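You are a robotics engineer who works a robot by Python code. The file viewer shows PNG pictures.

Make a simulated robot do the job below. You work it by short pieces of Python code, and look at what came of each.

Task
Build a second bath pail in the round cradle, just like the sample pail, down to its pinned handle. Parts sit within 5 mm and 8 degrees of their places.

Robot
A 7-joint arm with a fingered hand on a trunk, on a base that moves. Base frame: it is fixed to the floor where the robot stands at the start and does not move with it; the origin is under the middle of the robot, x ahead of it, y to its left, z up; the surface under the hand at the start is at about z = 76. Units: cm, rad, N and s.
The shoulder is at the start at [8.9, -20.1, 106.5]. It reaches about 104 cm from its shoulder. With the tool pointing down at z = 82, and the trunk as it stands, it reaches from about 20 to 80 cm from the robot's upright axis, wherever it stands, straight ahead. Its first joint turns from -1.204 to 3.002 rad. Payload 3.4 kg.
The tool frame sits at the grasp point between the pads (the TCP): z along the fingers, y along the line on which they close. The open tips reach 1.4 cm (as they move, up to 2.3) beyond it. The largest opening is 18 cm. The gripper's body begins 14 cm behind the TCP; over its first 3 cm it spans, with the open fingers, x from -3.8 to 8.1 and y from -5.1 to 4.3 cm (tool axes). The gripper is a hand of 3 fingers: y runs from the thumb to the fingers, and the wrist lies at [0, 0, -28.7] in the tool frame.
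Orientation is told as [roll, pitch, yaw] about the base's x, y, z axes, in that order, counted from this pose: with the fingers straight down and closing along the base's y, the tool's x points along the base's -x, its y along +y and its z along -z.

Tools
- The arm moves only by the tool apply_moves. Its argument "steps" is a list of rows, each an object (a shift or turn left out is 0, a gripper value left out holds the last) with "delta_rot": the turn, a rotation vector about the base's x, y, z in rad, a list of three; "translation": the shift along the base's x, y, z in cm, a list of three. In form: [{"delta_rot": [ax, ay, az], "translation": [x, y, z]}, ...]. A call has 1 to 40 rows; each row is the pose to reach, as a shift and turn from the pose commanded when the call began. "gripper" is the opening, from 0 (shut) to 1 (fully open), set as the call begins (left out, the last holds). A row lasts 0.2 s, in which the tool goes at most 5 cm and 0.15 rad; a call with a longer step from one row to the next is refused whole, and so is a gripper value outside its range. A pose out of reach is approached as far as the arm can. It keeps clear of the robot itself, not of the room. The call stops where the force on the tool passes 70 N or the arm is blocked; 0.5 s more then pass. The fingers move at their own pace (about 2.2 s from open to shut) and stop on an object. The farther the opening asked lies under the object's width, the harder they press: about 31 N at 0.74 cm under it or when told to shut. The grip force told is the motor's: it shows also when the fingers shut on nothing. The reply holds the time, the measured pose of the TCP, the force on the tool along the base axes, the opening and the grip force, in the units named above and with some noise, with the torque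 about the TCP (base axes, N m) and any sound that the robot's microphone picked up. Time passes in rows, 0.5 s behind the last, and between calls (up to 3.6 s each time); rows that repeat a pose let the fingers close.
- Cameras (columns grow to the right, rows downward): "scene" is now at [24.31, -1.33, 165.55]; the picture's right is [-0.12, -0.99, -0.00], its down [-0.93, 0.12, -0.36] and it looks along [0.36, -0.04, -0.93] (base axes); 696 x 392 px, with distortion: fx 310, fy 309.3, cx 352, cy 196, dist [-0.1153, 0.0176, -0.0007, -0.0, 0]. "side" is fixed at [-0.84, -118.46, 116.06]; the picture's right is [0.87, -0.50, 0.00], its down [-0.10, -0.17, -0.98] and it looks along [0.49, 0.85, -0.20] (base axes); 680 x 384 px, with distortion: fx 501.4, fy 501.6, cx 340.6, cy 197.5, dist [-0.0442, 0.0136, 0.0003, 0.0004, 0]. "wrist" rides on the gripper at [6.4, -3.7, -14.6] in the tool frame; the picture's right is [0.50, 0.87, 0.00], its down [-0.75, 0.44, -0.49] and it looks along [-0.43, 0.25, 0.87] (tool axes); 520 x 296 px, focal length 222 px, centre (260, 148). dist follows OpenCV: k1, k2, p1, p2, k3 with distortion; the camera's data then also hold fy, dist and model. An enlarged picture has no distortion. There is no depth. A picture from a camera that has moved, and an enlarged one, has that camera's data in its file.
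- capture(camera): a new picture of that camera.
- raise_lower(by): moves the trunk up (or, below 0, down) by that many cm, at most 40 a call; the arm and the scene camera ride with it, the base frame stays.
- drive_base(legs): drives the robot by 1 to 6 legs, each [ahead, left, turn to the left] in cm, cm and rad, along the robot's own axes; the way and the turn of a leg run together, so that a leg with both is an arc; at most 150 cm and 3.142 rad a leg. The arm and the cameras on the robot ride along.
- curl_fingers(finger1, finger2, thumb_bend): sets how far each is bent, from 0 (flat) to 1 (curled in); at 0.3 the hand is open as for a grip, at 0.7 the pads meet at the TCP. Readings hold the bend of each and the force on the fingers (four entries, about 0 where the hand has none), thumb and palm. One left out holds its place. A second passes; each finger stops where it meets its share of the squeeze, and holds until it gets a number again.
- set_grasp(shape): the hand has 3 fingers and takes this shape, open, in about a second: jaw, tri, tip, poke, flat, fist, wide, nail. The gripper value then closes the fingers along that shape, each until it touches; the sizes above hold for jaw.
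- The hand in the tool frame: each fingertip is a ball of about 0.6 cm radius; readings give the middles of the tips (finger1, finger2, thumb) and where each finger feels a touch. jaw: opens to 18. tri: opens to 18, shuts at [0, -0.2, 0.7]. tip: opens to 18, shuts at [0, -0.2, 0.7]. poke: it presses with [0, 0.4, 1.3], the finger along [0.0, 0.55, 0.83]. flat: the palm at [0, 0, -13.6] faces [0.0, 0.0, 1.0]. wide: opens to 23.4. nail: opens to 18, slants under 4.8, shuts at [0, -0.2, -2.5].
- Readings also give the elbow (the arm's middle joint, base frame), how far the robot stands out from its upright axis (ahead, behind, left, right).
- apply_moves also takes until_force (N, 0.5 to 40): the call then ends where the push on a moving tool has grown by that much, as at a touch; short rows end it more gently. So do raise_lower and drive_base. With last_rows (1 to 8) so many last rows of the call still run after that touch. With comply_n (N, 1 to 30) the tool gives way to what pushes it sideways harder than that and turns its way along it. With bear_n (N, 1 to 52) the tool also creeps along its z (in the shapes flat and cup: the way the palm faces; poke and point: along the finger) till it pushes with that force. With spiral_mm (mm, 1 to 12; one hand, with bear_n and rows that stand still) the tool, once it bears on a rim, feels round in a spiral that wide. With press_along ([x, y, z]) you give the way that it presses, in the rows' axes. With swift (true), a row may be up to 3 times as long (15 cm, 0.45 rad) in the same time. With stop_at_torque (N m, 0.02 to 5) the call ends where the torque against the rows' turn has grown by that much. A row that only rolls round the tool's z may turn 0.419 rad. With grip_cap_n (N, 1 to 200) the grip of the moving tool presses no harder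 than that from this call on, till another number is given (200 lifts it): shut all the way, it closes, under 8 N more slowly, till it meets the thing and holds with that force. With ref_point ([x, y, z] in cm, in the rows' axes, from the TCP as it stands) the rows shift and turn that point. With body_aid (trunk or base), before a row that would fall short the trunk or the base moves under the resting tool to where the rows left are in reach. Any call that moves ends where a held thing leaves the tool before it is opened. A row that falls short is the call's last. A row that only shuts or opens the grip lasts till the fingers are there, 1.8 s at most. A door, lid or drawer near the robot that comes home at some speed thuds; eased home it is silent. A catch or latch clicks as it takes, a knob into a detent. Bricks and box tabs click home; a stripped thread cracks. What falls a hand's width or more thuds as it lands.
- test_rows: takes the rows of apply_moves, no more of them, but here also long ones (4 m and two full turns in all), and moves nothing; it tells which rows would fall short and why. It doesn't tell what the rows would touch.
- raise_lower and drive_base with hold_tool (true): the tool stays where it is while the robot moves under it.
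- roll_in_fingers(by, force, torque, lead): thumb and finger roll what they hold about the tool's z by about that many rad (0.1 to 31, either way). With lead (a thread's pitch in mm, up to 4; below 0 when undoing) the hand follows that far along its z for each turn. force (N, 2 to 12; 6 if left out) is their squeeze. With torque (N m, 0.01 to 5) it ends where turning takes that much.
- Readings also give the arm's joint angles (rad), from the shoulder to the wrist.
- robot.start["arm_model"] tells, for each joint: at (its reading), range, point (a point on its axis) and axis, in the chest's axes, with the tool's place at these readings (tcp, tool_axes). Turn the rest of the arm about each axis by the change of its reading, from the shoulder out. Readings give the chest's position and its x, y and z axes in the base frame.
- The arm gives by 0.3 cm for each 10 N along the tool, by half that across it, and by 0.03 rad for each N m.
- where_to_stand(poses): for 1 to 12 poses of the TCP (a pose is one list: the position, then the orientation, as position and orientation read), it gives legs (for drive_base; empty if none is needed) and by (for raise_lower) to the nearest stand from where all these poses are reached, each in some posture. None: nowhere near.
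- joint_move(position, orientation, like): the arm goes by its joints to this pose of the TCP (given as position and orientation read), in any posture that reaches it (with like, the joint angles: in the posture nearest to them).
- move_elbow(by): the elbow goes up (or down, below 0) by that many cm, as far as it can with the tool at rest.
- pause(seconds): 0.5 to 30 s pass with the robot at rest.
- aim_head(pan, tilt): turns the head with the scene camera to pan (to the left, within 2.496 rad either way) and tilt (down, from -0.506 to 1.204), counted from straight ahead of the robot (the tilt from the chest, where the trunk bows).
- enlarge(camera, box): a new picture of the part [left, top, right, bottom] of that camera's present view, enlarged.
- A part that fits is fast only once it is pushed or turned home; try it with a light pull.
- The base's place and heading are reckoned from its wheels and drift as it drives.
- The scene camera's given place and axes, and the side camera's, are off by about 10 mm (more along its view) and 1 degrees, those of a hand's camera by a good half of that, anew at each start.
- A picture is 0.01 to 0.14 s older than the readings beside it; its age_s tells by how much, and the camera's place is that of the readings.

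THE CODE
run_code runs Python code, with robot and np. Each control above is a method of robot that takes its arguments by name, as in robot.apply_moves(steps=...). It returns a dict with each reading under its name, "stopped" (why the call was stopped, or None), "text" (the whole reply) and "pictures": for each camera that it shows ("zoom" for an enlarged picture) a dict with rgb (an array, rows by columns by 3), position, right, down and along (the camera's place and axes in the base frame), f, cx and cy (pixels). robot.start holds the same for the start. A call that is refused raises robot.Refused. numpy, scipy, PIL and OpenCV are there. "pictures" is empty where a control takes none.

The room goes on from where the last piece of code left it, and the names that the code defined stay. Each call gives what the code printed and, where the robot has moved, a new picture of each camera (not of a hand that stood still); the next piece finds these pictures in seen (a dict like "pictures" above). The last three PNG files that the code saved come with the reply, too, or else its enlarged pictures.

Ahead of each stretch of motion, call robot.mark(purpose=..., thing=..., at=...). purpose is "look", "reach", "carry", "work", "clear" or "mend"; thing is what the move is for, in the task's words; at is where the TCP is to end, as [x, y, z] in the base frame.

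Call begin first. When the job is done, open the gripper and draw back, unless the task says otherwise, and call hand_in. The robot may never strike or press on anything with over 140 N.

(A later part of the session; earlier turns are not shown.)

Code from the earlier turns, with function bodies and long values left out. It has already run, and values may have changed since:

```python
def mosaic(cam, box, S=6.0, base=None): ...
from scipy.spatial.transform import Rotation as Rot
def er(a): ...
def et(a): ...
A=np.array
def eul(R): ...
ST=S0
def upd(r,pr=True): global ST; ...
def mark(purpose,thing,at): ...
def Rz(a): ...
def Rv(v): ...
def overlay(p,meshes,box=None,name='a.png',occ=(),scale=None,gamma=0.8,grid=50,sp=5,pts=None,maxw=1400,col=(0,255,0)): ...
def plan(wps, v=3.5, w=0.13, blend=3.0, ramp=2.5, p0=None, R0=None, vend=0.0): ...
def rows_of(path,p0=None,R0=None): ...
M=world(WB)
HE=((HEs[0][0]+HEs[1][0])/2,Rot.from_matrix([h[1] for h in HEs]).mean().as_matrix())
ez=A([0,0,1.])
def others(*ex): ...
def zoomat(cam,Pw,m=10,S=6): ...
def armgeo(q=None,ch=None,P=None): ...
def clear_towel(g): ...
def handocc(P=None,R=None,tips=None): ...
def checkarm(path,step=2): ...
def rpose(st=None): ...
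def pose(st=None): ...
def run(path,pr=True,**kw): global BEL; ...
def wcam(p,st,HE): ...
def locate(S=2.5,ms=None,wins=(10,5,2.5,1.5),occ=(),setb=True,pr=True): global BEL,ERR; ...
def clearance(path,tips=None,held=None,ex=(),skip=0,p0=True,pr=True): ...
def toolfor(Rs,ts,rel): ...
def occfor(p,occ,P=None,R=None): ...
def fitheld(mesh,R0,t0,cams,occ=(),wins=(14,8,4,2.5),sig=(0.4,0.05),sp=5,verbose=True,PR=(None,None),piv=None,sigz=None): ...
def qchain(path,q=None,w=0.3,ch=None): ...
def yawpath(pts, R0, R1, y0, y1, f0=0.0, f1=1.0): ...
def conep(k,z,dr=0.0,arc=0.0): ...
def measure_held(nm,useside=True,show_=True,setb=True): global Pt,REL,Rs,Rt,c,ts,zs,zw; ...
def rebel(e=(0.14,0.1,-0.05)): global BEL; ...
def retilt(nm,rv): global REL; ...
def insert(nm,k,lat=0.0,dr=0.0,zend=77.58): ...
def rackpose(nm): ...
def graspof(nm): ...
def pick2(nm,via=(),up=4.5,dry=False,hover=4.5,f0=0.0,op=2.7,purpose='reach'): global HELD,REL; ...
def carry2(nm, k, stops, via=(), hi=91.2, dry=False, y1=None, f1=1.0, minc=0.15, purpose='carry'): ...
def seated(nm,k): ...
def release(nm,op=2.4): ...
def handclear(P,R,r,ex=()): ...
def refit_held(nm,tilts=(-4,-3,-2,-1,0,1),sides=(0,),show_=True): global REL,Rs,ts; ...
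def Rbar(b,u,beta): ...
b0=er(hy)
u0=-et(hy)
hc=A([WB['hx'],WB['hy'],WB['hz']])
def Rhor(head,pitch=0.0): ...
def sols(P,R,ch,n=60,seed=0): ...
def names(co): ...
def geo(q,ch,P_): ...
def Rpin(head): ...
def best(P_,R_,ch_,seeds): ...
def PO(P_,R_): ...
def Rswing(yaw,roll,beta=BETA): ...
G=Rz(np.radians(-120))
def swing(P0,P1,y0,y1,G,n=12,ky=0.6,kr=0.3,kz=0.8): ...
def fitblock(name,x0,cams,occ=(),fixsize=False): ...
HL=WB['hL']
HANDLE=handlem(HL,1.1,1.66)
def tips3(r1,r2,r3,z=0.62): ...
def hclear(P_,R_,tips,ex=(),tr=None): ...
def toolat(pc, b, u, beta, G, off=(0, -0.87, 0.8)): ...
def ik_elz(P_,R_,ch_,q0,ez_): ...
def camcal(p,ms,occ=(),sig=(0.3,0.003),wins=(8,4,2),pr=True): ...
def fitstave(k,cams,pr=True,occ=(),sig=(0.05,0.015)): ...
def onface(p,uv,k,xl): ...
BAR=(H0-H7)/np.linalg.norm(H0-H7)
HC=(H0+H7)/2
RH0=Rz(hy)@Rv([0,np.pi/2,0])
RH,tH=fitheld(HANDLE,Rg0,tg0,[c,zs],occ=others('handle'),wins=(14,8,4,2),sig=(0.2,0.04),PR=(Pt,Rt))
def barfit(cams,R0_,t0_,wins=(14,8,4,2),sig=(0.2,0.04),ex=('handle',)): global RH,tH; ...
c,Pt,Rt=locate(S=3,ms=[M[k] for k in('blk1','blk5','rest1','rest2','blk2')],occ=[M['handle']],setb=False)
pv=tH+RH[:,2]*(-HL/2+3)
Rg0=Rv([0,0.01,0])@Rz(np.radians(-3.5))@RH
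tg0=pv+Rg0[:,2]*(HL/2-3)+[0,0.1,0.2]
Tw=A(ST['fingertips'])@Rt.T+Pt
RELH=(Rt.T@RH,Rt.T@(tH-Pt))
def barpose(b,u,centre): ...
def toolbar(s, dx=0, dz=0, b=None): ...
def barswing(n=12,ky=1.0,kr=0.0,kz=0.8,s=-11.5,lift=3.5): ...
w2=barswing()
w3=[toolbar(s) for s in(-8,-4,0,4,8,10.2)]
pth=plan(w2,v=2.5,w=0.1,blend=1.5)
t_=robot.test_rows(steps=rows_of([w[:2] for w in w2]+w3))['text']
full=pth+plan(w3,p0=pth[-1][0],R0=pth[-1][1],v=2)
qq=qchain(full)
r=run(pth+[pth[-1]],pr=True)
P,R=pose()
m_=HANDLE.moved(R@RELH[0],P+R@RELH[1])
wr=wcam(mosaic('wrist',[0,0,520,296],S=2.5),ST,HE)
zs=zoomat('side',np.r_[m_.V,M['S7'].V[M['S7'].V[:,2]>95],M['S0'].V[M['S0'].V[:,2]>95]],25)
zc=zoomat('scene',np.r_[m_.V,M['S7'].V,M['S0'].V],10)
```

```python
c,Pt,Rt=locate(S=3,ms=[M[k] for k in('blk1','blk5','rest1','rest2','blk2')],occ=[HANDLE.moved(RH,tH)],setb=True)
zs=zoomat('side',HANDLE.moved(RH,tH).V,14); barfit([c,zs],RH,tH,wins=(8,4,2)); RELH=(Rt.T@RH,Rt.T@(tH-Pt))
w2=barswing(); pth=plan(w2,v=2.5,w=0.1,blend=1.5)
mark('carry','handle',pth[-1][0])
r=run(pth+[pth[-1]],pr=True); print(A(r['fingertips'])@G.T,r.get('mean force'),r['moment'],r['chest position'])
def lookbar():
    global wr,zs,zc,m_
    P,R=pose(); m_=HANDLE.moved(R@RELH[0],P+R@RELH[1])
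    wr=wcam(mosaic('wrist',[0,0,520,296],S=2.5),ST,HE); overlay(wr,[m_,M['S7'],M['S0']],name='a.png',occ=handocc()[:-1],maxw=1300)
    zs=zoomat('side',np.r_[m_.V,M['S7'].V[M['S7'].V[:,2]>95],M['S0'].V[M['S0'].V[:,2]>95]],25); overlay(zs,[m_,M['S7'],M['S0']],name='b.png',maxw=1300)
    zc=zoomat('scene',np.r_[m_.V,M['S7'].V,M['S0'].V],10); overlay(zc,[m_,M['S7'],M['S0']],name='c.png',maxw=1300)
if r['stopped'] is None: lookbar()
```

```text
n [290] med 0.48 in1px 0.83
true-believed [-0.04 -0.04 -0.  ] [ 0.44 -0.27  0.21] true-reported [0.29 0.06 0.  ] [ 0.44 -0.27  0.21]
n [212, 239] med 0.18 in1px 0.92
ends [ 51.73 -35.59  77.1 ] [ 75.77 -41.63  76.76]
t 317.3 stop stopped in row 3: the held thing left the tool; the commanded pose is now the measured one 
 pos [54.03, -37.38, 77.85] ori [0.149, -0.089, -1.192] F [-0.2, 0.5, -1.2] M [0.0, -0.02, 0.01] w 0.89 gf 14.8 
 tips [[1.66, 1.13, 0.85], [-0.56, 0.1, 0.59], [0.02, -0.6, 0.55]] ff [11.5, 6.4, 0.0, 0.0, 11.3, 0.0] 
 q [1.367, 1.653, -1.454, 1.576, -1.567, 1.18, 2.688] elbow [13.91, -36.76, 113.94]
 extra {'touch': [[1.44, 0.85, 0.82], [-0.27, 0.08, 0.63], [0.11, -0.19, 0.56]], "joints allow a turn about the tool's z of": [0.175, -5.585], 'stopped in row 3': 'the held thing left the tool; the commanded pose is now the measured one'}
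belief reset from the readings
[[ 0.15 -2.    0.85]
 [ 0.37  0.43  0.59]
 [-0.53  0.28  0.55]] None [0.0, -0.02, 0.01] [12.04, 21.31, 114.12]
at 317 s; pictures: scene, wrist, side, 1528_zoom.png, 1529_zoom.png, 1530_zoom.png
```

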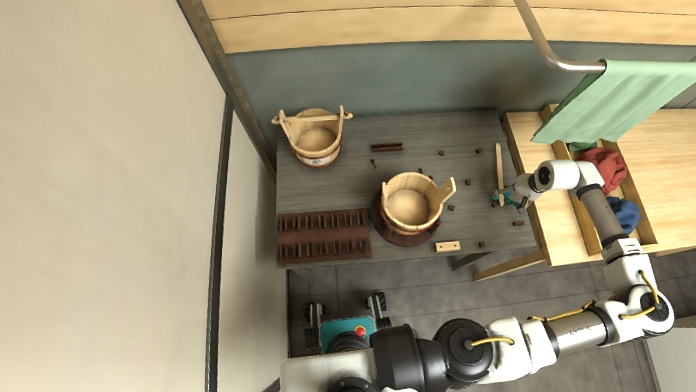

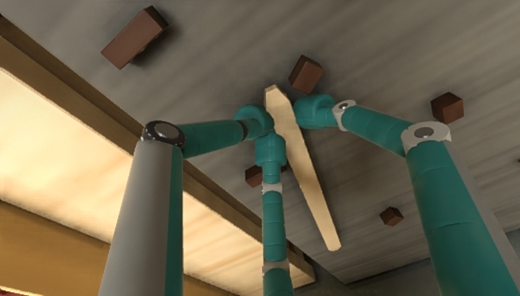

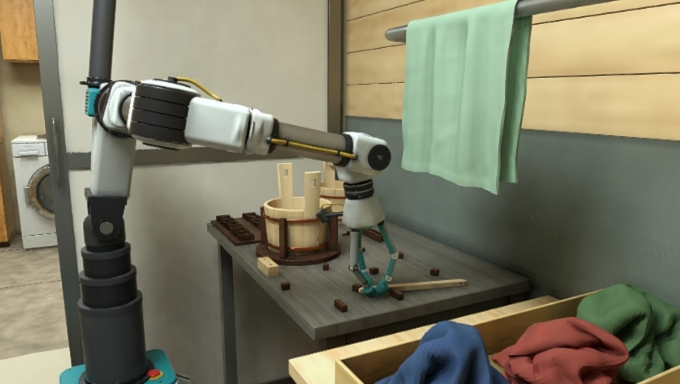

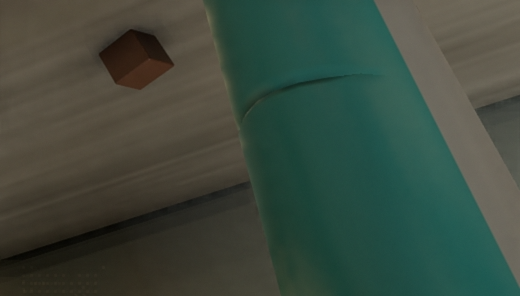

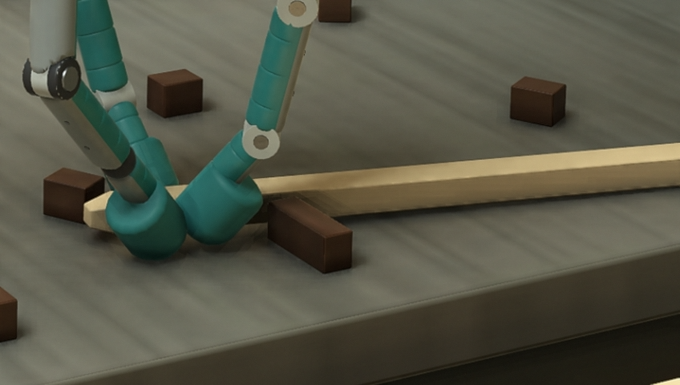

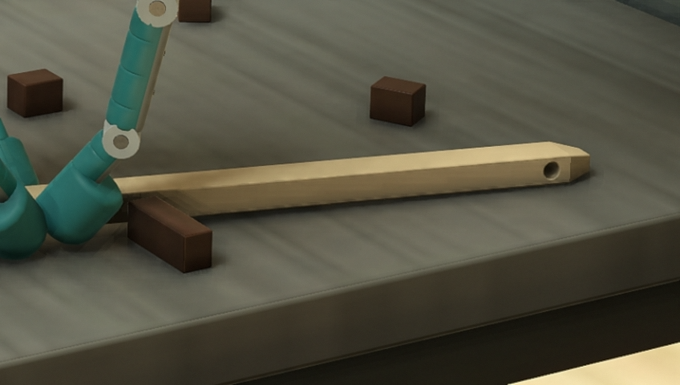

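```python
mark('mend','handle',pose()[0])
r=upd(robot.curl_fingers(finger2=0.69,thumb_bend=0.69),False); print(r['bend'],A(r['fingertips'])@G.T,r['finger forces'],A(r['touch'])@G.T,r['wrist_force'],r['finger_force'],r['grip_width'])
BEL=(rpose()[0]+[0.3,0.07,0],Rt)
c,Pt,Rt=locate(S=3,ms=[M[k] for k in('blk1','blk5','rest1','rest2','blk2')],occ=[HANDLE.moved(RH,tH)],setb=True)
zs=zoomat('side',HANDLE.moved(RH,tH).V,14)
overlay(c,[HANDLE.moved(RH,tH)],[600,150,1200,790],name='a.png',occ=handocc()[:-1],maxw=800); overlay(zs,[HANDLE.moved(RH,tH)],name='b.png',occ=occfor(zs,others('handle')),maxw=1400)
```

```text
[0.65, 0.69, 0.69] [[ 0.11 -1.71  0.81]
 [ 0.69  0.82  0.67]
 [-0.96  0.56  0.82]] [11.9, 5.2, 0.0, 0.0, 6.6, 0.1] [[ 0.11 -1.32  0.86]
 [ 0.68  0.38  0.59]
 [-0.94  0.2   0.8 ]] [0.0, 0.2, 0.2] 12.1 0.93
n [306] med 0.62 in1px 0.75
true-believed [ 0.03  0.18 -0.04] [0.28 0.03 0.14] true-reported [ 0.33  0.25 -0.04] [ 0.75 -0.16  0.11]
a.png box [600, 150, 1200, 790] scale 1.333
b.png box [0, 0, 821, 387] scale 1.705
at 318 s; pictures: scene, wrist, side, a.png, b.png
```

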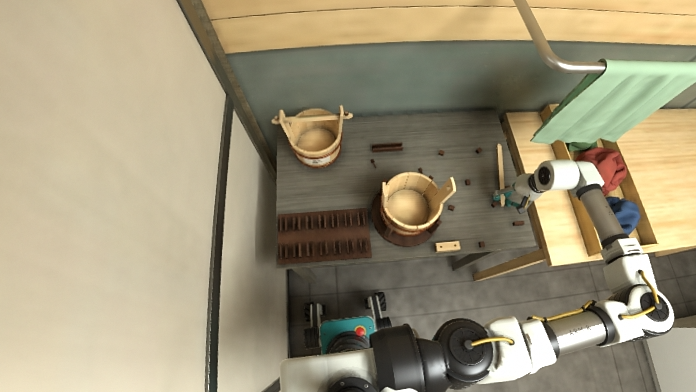

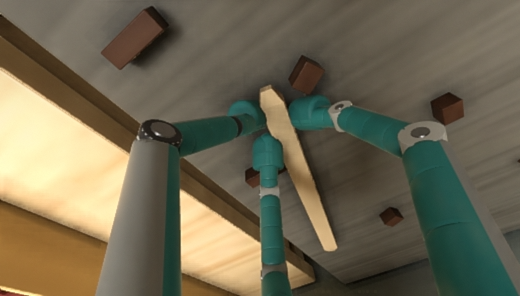

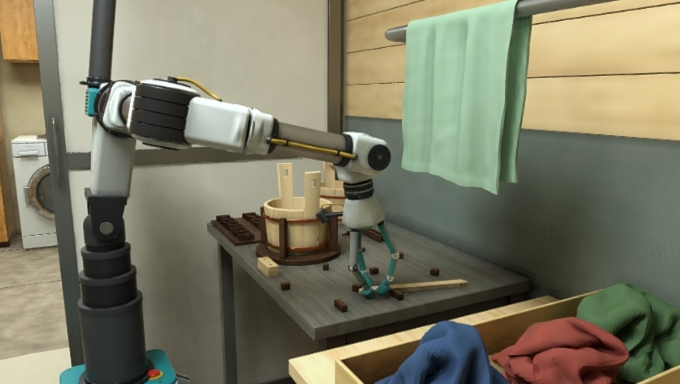

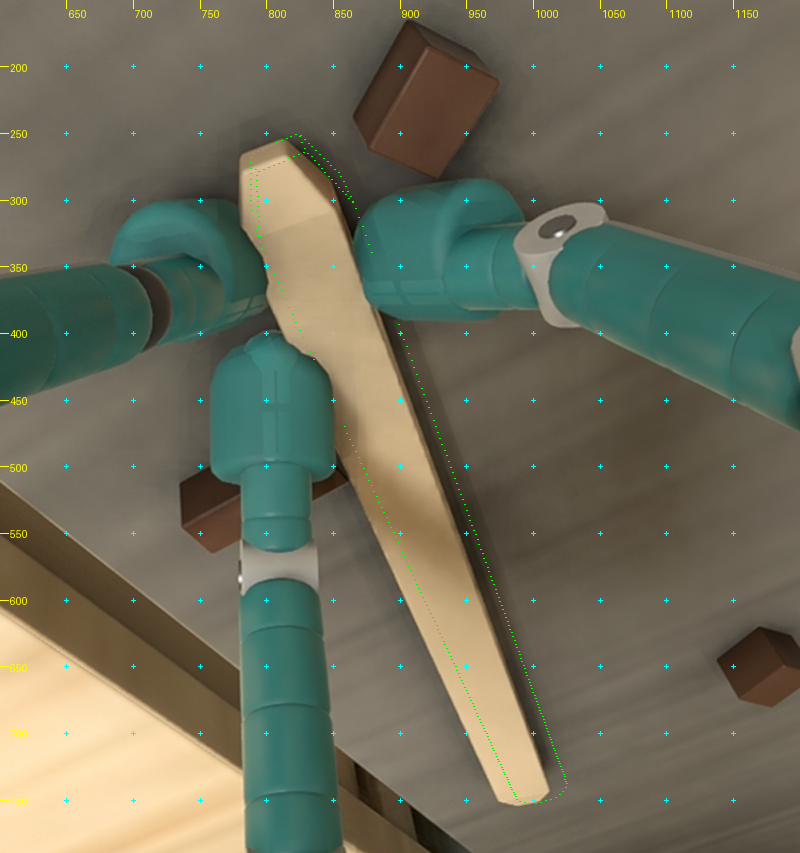

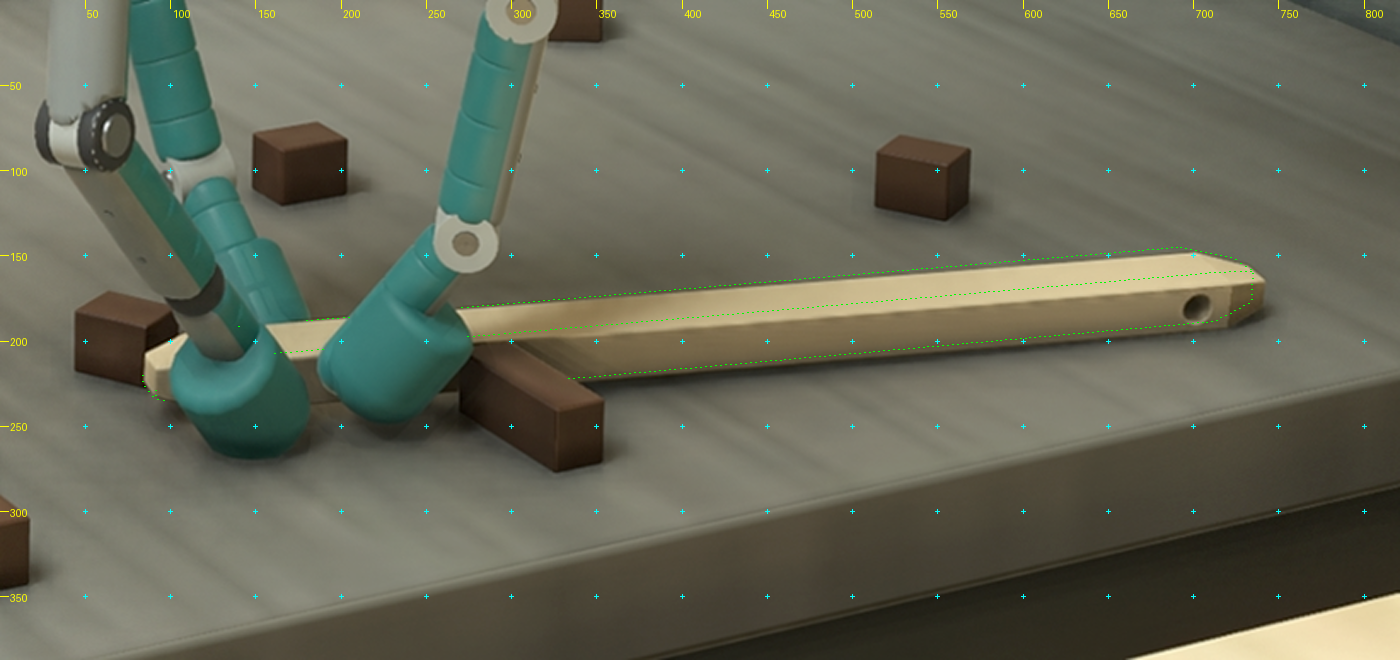

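```python
import inspect
print(ST['text'])
barfit([c,zs],RH,tH)
RELH=(Rt.T@RH,Rt.T@(tH-Pt))
print(RELH, Pt, pose()[0])
m_=HANDLE.moved(RH,tH)
overlay(c,[m_],name='a.png',maxw=1300)
overlay(zs,[m_],name='b.png',maxw=1300)
```

```text
clock: 318.4
position: [54.01, -37.37, 77.84]
orientation: [0.151, -0.092, -1.189]
wrist_force: [0.0, 0.2, 0.2]
mean force: [0.03, 0.27, 0.07]
moment: [0.06, -0.01, -0.01]
grip_width: 0.93
finger_force: 12.1
shape: fingers
bend: [0.65, 0.69, 0.69]
finger forces: [11.9, 5.2, 0.0, 0.0, 6.6, 0.1]
fingertips: [[1.43, 0.95, 0.81], [-1.06, 0.19, 0.67], [-0.01, -1.11, 0.82]]
touch: [[1.09, 0.76, 0.86], [-0.67, 0.4, 0.59], [0.3, -0.91, 0.8]]
joint angles: [1.365, 1.653, -1.454, 1.576, -1.567, 1.178, 2.686]
elbow: [14.06, -36.73, 114.62]
trunk travel left (down, up): [-24.7, 29.5]
robot x, y, heading: [7.69, 22.02, 0.002]
stands out: [50.3, 27.6, 25.1, 69.4]
chest position: [12.02, 21.33, 114.13]
chest axes: [[0.9916, 0.0036, -0.129], [-0.0027, 1.0, 0.0067], [0.129, -0.0063, 0.9916]]
head pan, tilt: [-0.124, 1.196]
n [302, 250] med 0.21 in1px 0.82
ends [ 51.61 -35.81  77.16] [ 75.58 -42.15  76.76]
(array([[ 0.15,  0.79, -0.6 ],
       [-0.12,  0.61,  0.78],
       [ 0.98, -0.04,  0.19]]), array([-5.1 ,  7.6 ,  2.48])) [ 54.34 -37.12  77.8 ] [ 54.34 -37.12  77.8 ]
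a.png box [0, 0, 1560, 888] scale 0.833
b.png box [0, 0, 821, 387] scale 1.583
at 318 s; pictures: a.png, b.png
```

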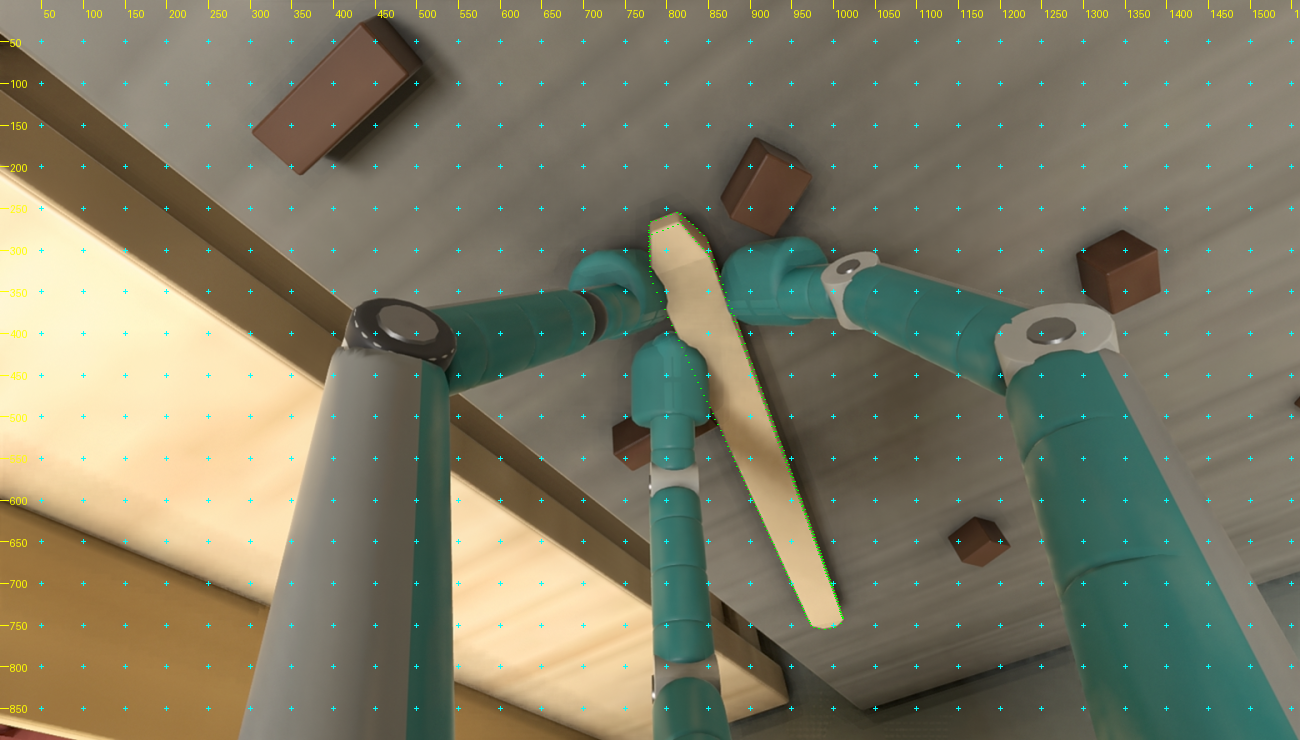

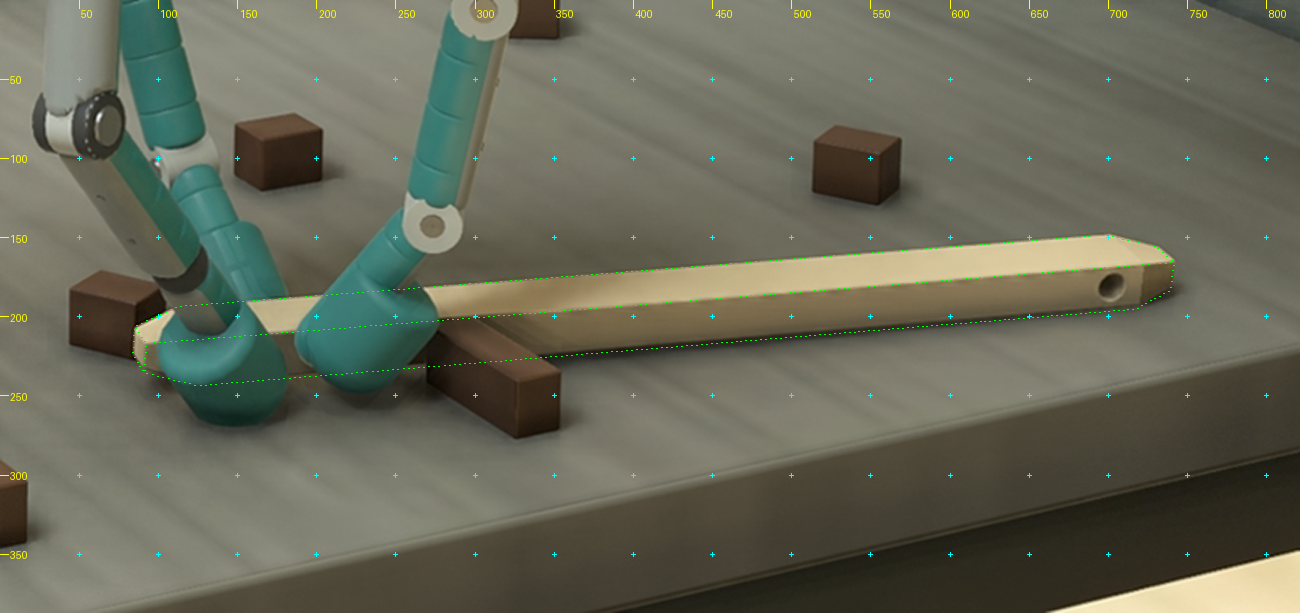

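```python
w2=barswing()
mark('carry','handle',w2[-1][0])
pth=plan(w2[:2],v=1.6,w=0.1,blend=0.5,ramp=1.5)
print(len(pth))
run(pth+[pth[-1]])
print(ST['stopped']); print(ST['text'])
P,R=pose(); m_=HANDLE.moved(R@RELH[0],P+R@RELH[1])
zs=zoomat('side',m_.V,25); overlay(zs,[m_],name='b.png',maxw=1300)
```

```text
5
t 319.8 stop None 
 pos [53.94, -37.19, 81.33] ori [0.15, -0.088, -1.193] F [0.2, 0.1, 0.3] M [0.0, 0.02, 0.01] w 0.92 gf 11.7 
 tips [[1.41, 1.02, 0.85], [-1.06, 0.19, 0.67], [-0.01, -1.11, 0.82]] ff [12.0, 5.3, 0.0, 0.0, 6.6, 0.1] 
 q [1.391, 1.669, -1.389, 1.593, -1.566, 1.269, 2.688] elbow [13.01, -36.71, 114.66]
 extra {'touch': [[1.09, 0.75, 0.77], [-0.75, 0.46, 0.57], [0.36, -0.75, 0.79]], "joints allow a turn about the tool's z of": [0.175, -5.585]}
None
clock: 319.8
position: [53.94, -37.19, 81.33]
orientation: [0.15, -0.088, -1.193]
wrist_force: [0.2, 0.1, 0.3]
moment: [0.0, 0.02, 0.01]
grip_width: 0.92
finger_force: 11.7
shape: fingers
bend: [0.65, 0.68, 0.69]
finger forces: [12.0, 5.3, 0.0, 0.0, 6.6, 0.1]
fingertips: [[1.41, 1.02, 0.85], [-1.06, 0.19, 0.67], [-0.01, -1.11, 0.82]]
touch: [[1.09, 0.75, 0.77], [-0.75, 0.46, 0.57], [0.36, -0.75, 0.79]]
joint angles: [1.391, 1.669, -1.389, 1.593, -1.566, 1.269, 2.688]
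elbow: [13.01, -36.71, 114.66]
joints allow a turn about the tool's z of: [0.175, -5.585]
trunk travel left (down, up): [-24.7, 29.5]
robot x, y, heading: [7.69, 22.02, 0.002]
stands out: [50.3, 27.6, 25.1, 69.3]
chest position: [12.01, 21.32, 114.13]
chest axes: [[0.9916, 0.0036, -0.1289], [-0.0027, 1.0, 0.0067], [0.1289, -0.0063, 0.9916]]
head pan, tilt: [-0.124, 1.196]
b.png box [0, 0, 963, 394] scale 1.350
at 320 s; pictures: scene, wrist, side, b.png
```

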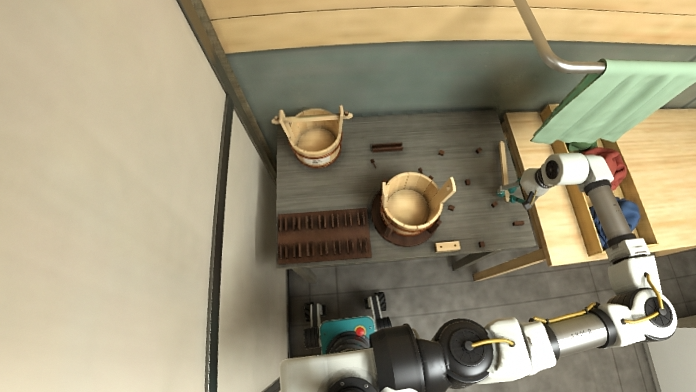

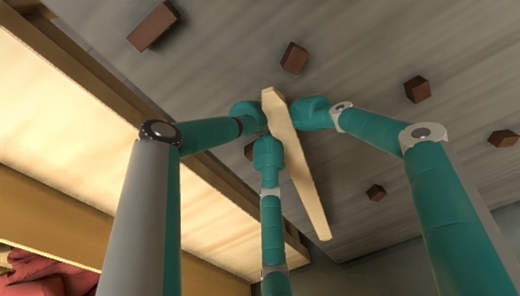

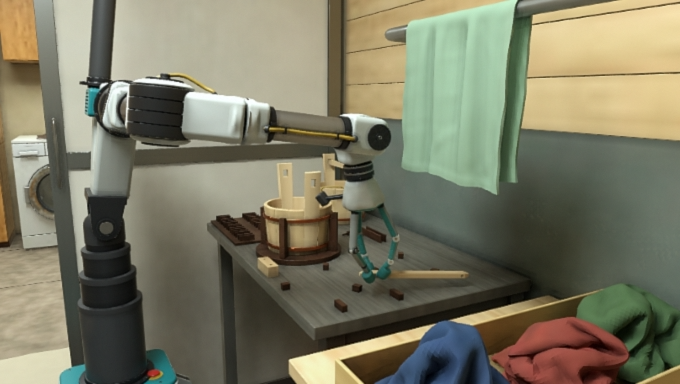

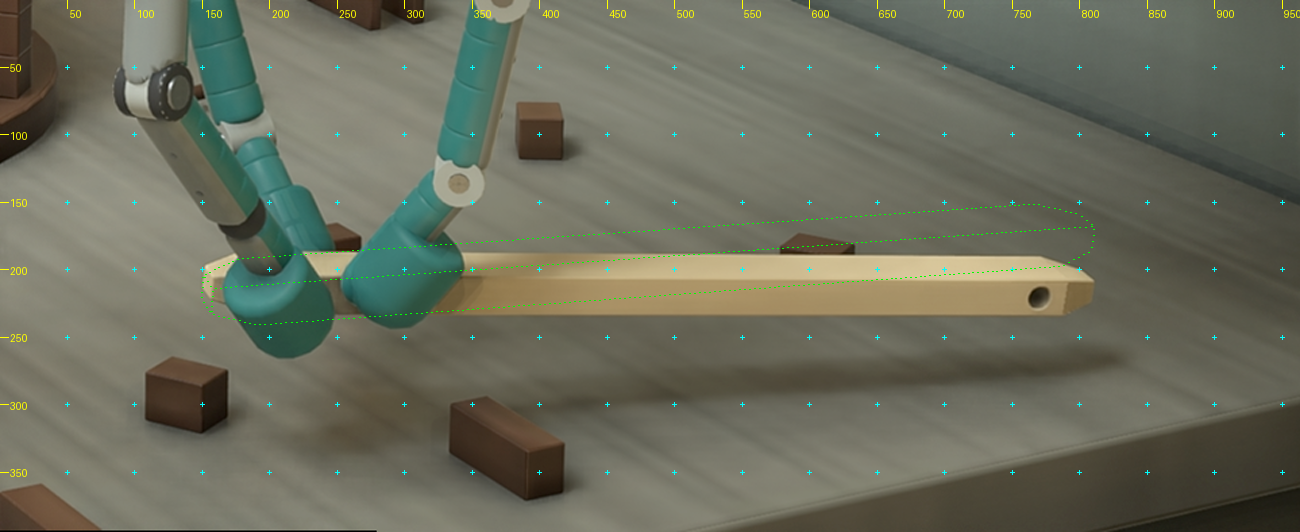

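```python
c,Pt,Rt=locate(2.5,None,None,False) if False else (None,None,None)
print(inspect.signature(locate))
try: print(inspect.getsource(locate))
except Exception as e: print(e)
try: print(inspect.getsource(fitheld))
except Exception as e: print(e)
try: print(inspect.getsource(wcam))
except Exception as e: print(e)
```

```text
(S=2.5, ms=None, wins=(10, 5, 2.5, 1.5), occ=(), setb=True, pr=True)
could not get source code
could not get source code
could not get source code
at 320 s; pictures: none, as the robot has not moved
```

```python
Pt,Rt=pose()
wr=wcam(mosaic('wrist',[0,0,520,296],S=2.5),ST,HE)
R0_=Rt@RELH[0]; t0_=Pt+Rt@RELH[1]
piv=t0_+R0_[:,2]*(-HL/2+3)
ax=np.cross(ez,R0_[:,2]); ax/=np.linalg.norm(ax)
Rr=Rv(ax*np.radians(3.6))
R1_=Rr@R0_; t1_=piv+Rr@(t0_-piv)
print(t1_+R1_[:,2]*HL/2, t0_+R0_[:,2]*HL/2)
barfit([wr,zs],R1_,t1_)
m_=HANDLE.moved(RH,tH)
overlay(wr,[m_],name='a.png',maxw=1300)
overlay(zs,[m_],name='b.png',maxw=1300)
print(RH)
```

```text
[ 75.52 -42.14  78.9 ] [ 75.58 -42.15  80.26]
n [228, 209] med 0.21 in1px 0.86
ends [ 51.69 -35.74  80.91] [ 75.5  -42.31  78.76]
a.png box [0, 0, 1300, 740] scale 1.000
b.png box [0, 0, 963, 394] scale 1.350
[[-0.07  0.27  0.96]
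 [ 0.09  0.96 -0.26]
 [-0.99  0.07 -0.09]]
at 320 s; pictures: a.png, b.png
```

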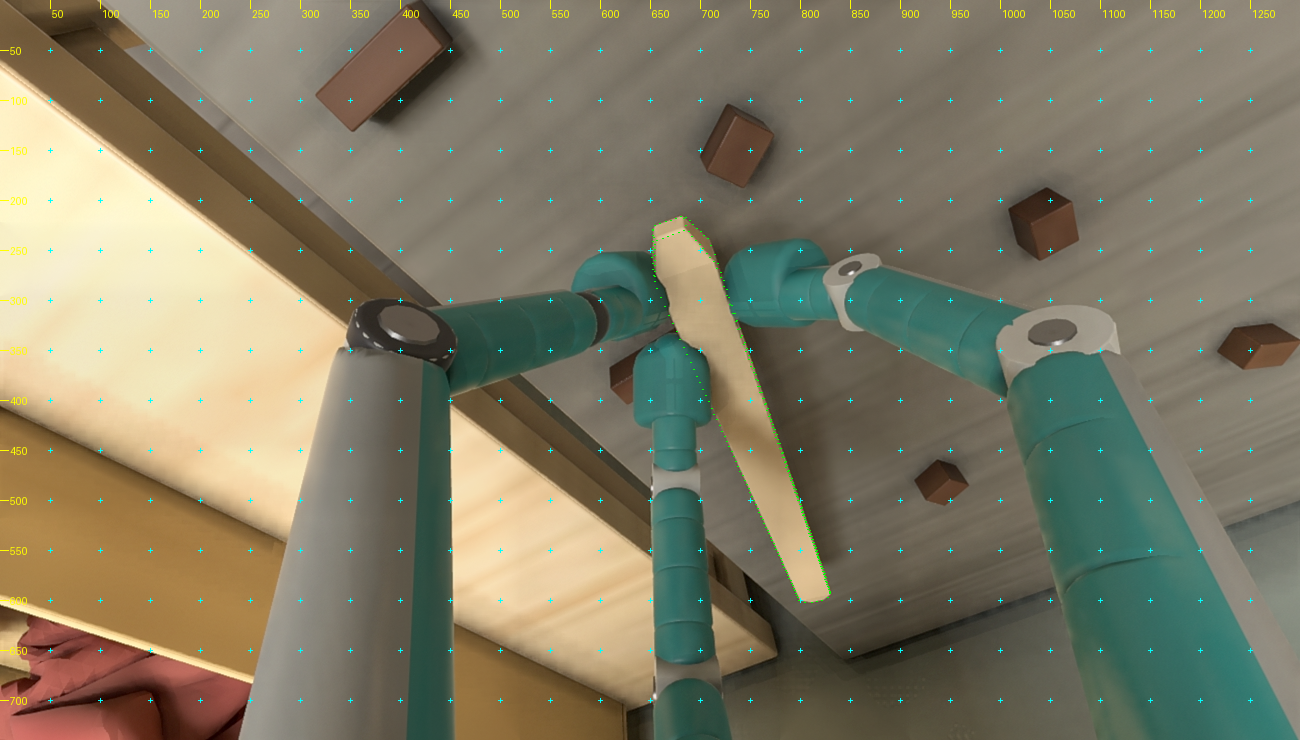

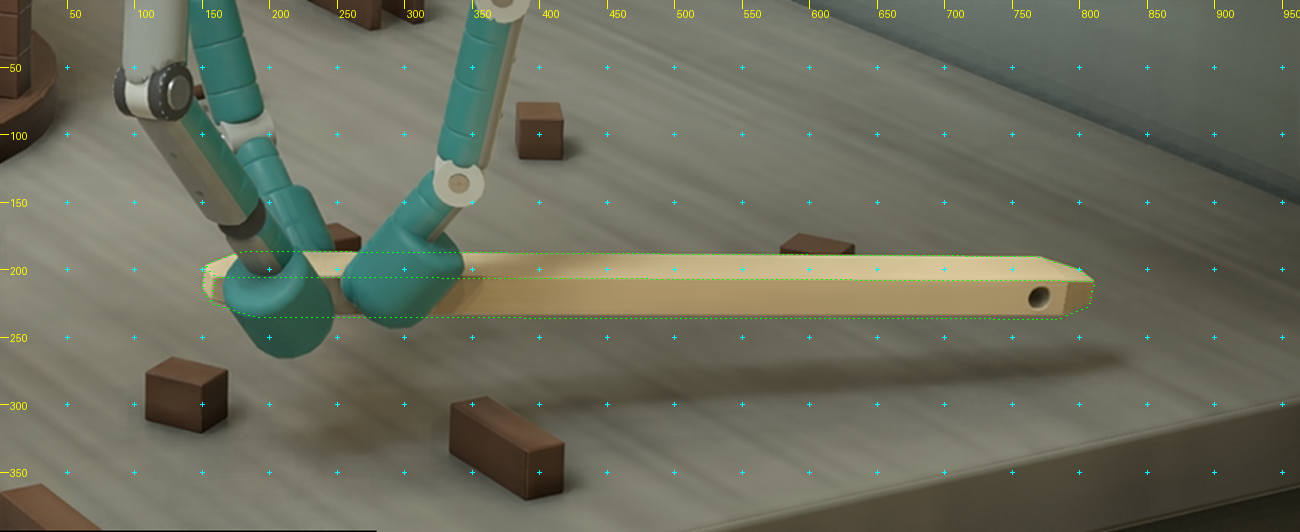

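```python
RELH=(Rt.T@RH,Rt.T@(tH-Pt))
def barswing2(n=12,ky=1.0,kz=0.8,s=-11.8):
    P,R=pose(); Rb0=R@RELH[0]; tb0=P+R@RELH[1]; p0=tb0+Rb0[:,2]*(-HL/2+3); y0=np.arctan2(Rb0[1,2],Rb0[0,2]); y1=np.arctan2(BAR[1],BAR[0])
    p1=HC+BAR*(s-HL+3); out=[]
    Rn0=barpose(er(y0),-et(y0),p0)[0]; dR=Rotation.from_matrix(Rn0.T@Rb0).as_rotvec()
    for t in np.arange(1,n+1)/n:
        a=np.clip(t/ky,0,1); r_=t*np.pi/2; zt=1-(1-np.clip(t/kz,0,1))**1.5; yw=y0+(y1-y0)*a
        b=er(yw); u=-et(yw)*np.cos(r_)+ez*np.sin(r_); p=p0+(p1-p0)*A([t,t,zt])
        Rb=barpose(b,u,p)[0]@Rv(dR*max(0,1-t/0.35))
        out.append(toolfor(Rb,p+Rb[:,2]*(HL/2-3),RELH))
    return out
from scipy.spatial.transform import Rotation
w2=barswing2()
for P_,R_ in w2:
    Rb=R_@RELH[0]; tb=P_+R_@RELH[1]; print(P_, eul(R_), 'tip',tb+Rb[:,2]*HL/2)
pth=plan(w2,v=2.5,w=0.11,blend=1.5)
print(len(pth))
r=robot.test_rows(steps=rows_of(pth)) ; print(r['text'])
r=robot.test_rows(steps=rows_of(w2+[toolbar(s) for s in (-5,0,5,9.8)])) ; print(r['text'])
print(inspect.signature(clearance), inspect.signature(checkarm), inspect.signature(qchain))
```

```text
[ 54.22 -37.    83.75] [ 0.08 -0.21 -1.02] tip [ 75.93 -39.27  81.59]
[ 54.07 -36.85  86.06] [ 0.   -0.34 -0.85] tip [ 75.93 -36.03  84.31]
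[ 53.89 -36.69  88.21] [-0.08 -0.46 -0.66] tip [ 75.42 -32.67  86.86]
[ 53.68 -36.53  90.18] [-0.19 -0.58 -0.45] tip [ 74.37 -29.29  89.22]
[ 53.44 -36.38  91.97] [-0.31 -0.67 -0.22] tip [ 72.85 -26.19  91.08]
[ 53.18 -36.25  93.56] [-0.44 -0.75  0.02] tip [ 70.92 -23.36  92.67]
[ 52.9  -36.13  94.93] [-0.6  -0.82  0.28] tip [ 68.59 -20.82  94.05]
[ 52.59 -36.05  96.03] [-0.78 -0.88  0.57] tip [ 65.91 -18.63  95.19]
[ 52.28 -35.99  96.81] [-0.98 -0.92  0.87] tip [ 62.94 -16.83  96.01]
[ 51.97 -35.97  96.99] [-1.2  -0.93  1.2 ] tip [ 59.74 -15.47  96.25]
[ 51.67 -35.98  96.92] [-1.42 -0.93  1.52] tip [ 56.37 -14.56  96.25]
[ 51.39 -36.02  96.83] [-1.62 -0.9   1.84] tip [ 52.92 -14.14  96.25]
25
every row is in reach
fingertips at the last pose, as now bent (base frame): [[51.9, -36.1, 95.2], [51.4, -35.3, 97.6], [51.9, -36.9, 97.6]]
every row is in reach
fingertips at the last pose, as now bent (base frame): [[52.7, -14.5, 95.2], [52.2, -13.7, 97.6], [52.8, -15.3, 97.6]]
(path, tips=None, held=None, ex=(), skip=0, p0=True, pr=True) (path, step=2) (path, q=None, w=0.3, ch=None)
at 320 s; pictures: scene, wrist, side
```

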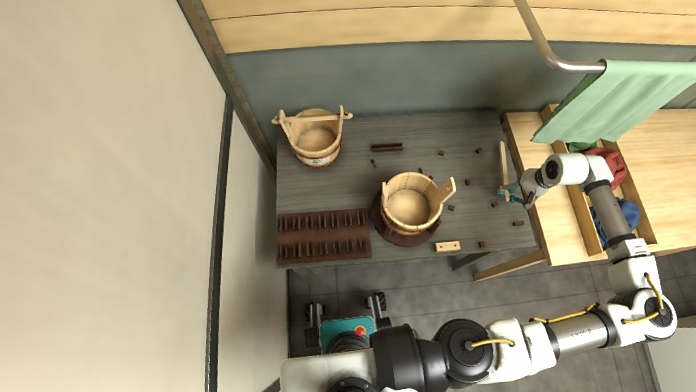

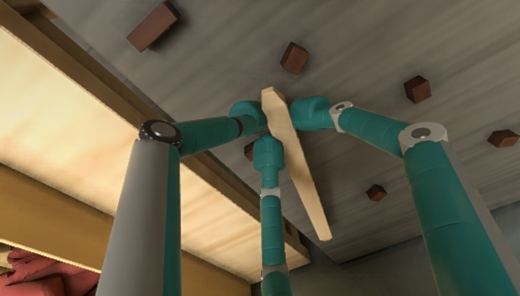

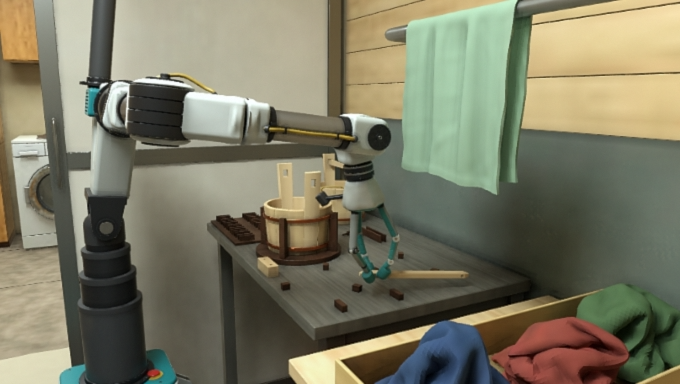

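```python
print(checkarm(pth))
print(clearance(pth))
```

```text
towel/rail clearance [ 6.97 16.23] end q [ 1.7   2.2  -1.9   1.83 -2.74 -0.66  1.89] elbow [ -6.51 -31.37 112.69]
None
clearance hand (np.float64(3.02), 'blk1', 0) held (9, '', 0) of 25 rows
((np.float64(3.02), 'blk1', 0), (9, '', 0))
at 320 s; pictures: none, as the robot has not moved
```

```python
mark('carry','handle',w2[-1][0])
run(pth+[pth[-1]])
print(ST['stopped'])
lookbar()
```

```text
t 322.5 stop stopped in row 12: the held thing left the tool; the commanded pose is now the measured one 
 pos [53.31, -36.57, 91.16] ori [-0.258, -0.651, -0.324] F [-0.6, 0.4, -0.3] M [0.01, 0.01, -0.01] w 0.26 gf 0.1 
 tips [[-1.25, -0.51, -0.32], [-0.75, 0.49, 0.68], [-0.05, -0.88, 0.83]] ff [0.0, 0.1, 0.1, 0.1, 0.0, 0.0] 
 q [1.459, 1.866, -1.279, 2.14, -2.096, 1.241, 2.367] elbow [5.95, -35.71, 116.71]
 extra {"joints allow a turn about the tool's z of": [0.698, -6.109], 'heard': 'thud', 'stopped in row 12': 'the held thing left the tool; the commanded pose is now the measured one'}
belief reset from the readings
stopped in row 12: the held thing left the tool; the commanded pose is now the measured one
a.png box [0, 0, 1300, 740] scale 1.000
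b.png box [0, 0, 1179, 743] scale 1.103
c.png box [0, 0, 1057, 692] scale 1.230
at 323 s; pictures: scene, wrist, side, a.png, b.png, c.png
```

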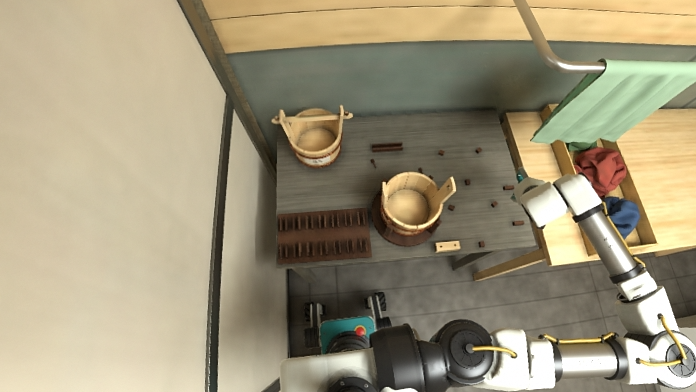

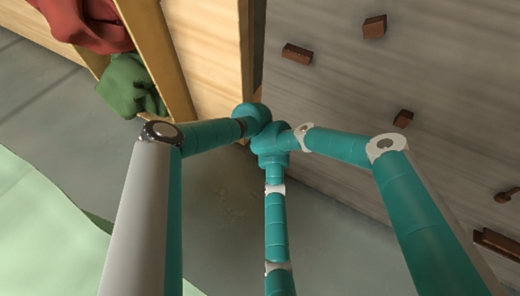

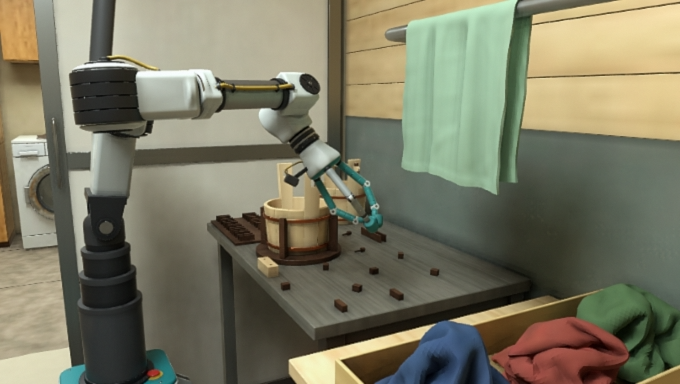

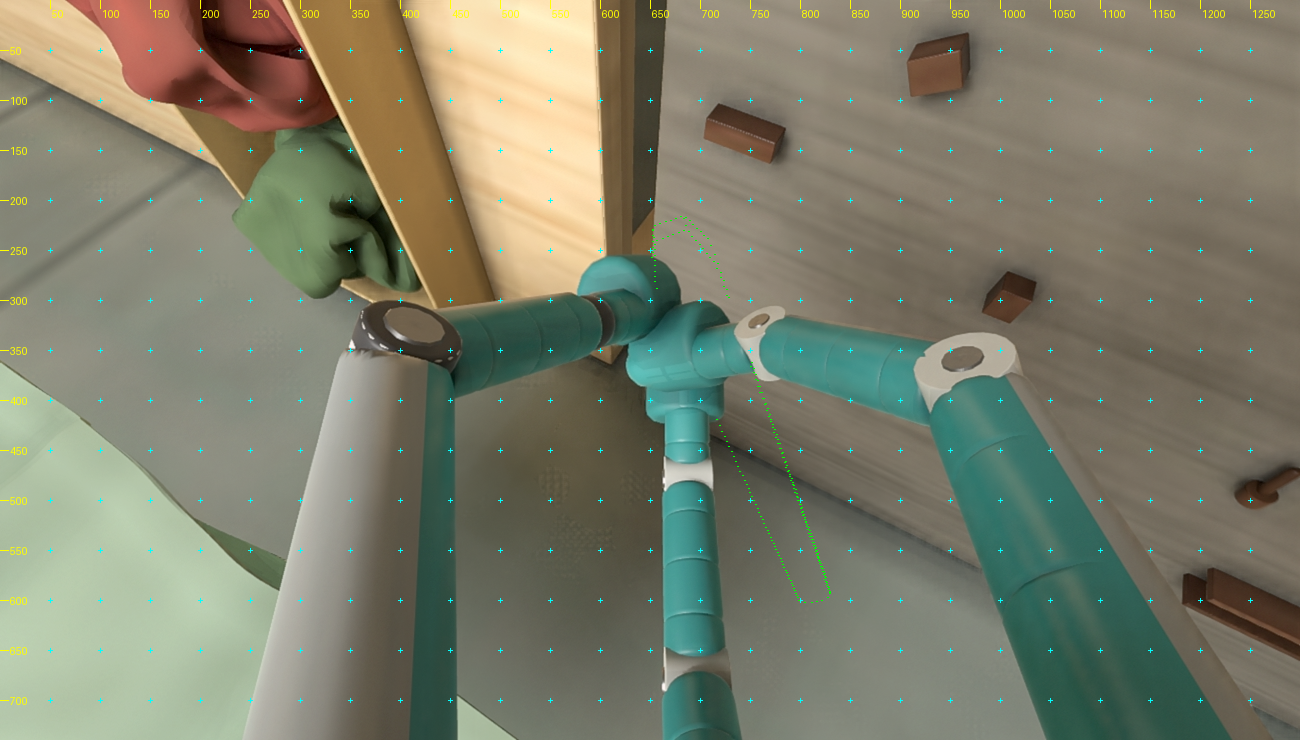

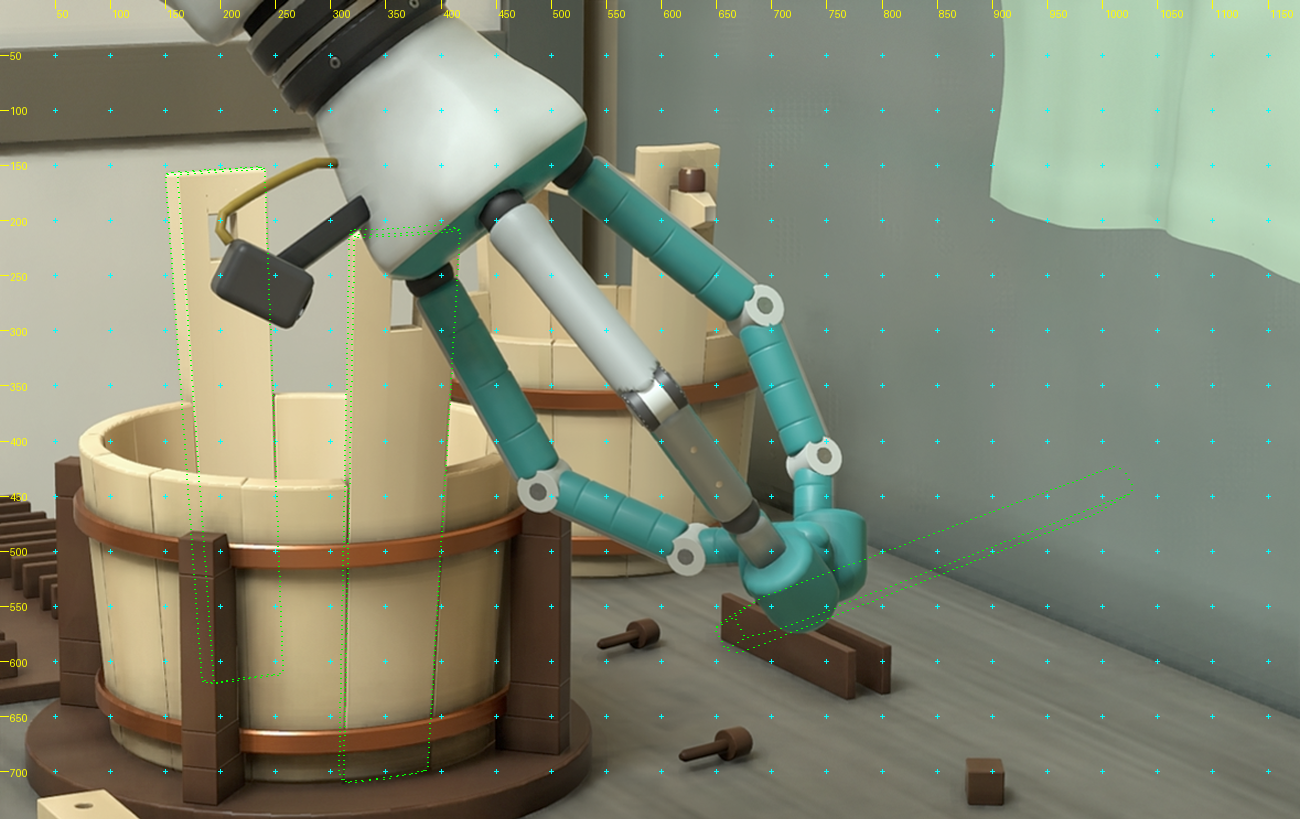

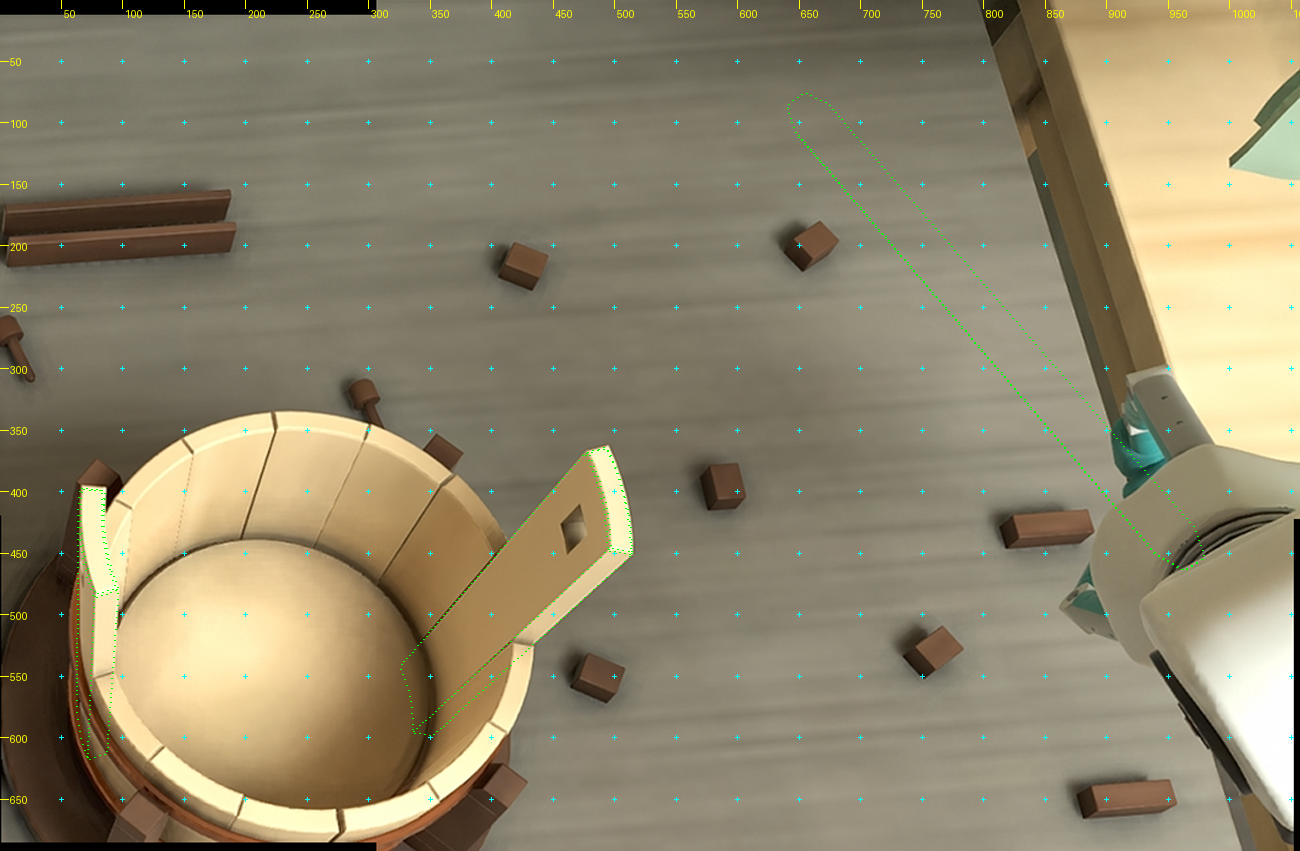

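```python
from PIL import Image
def zz(cam,box,name):
    r=robot.enlarge(camera=cam,box=box); p=r['pictures']['zoom']; Image.fromarray(p['rgb']).save(name); return p
p1=zz('scene',[430,90,620,300],'a.png')
p2=zz('scene',[260,230,620,392],'b.png')
p3=zz('side',[200,200,560,384],'c.png')
print(p1['rgb'].shape)
```

```text
(390, 696, 3)
at 323 s; pictures: a.png, b.png, c.png
```

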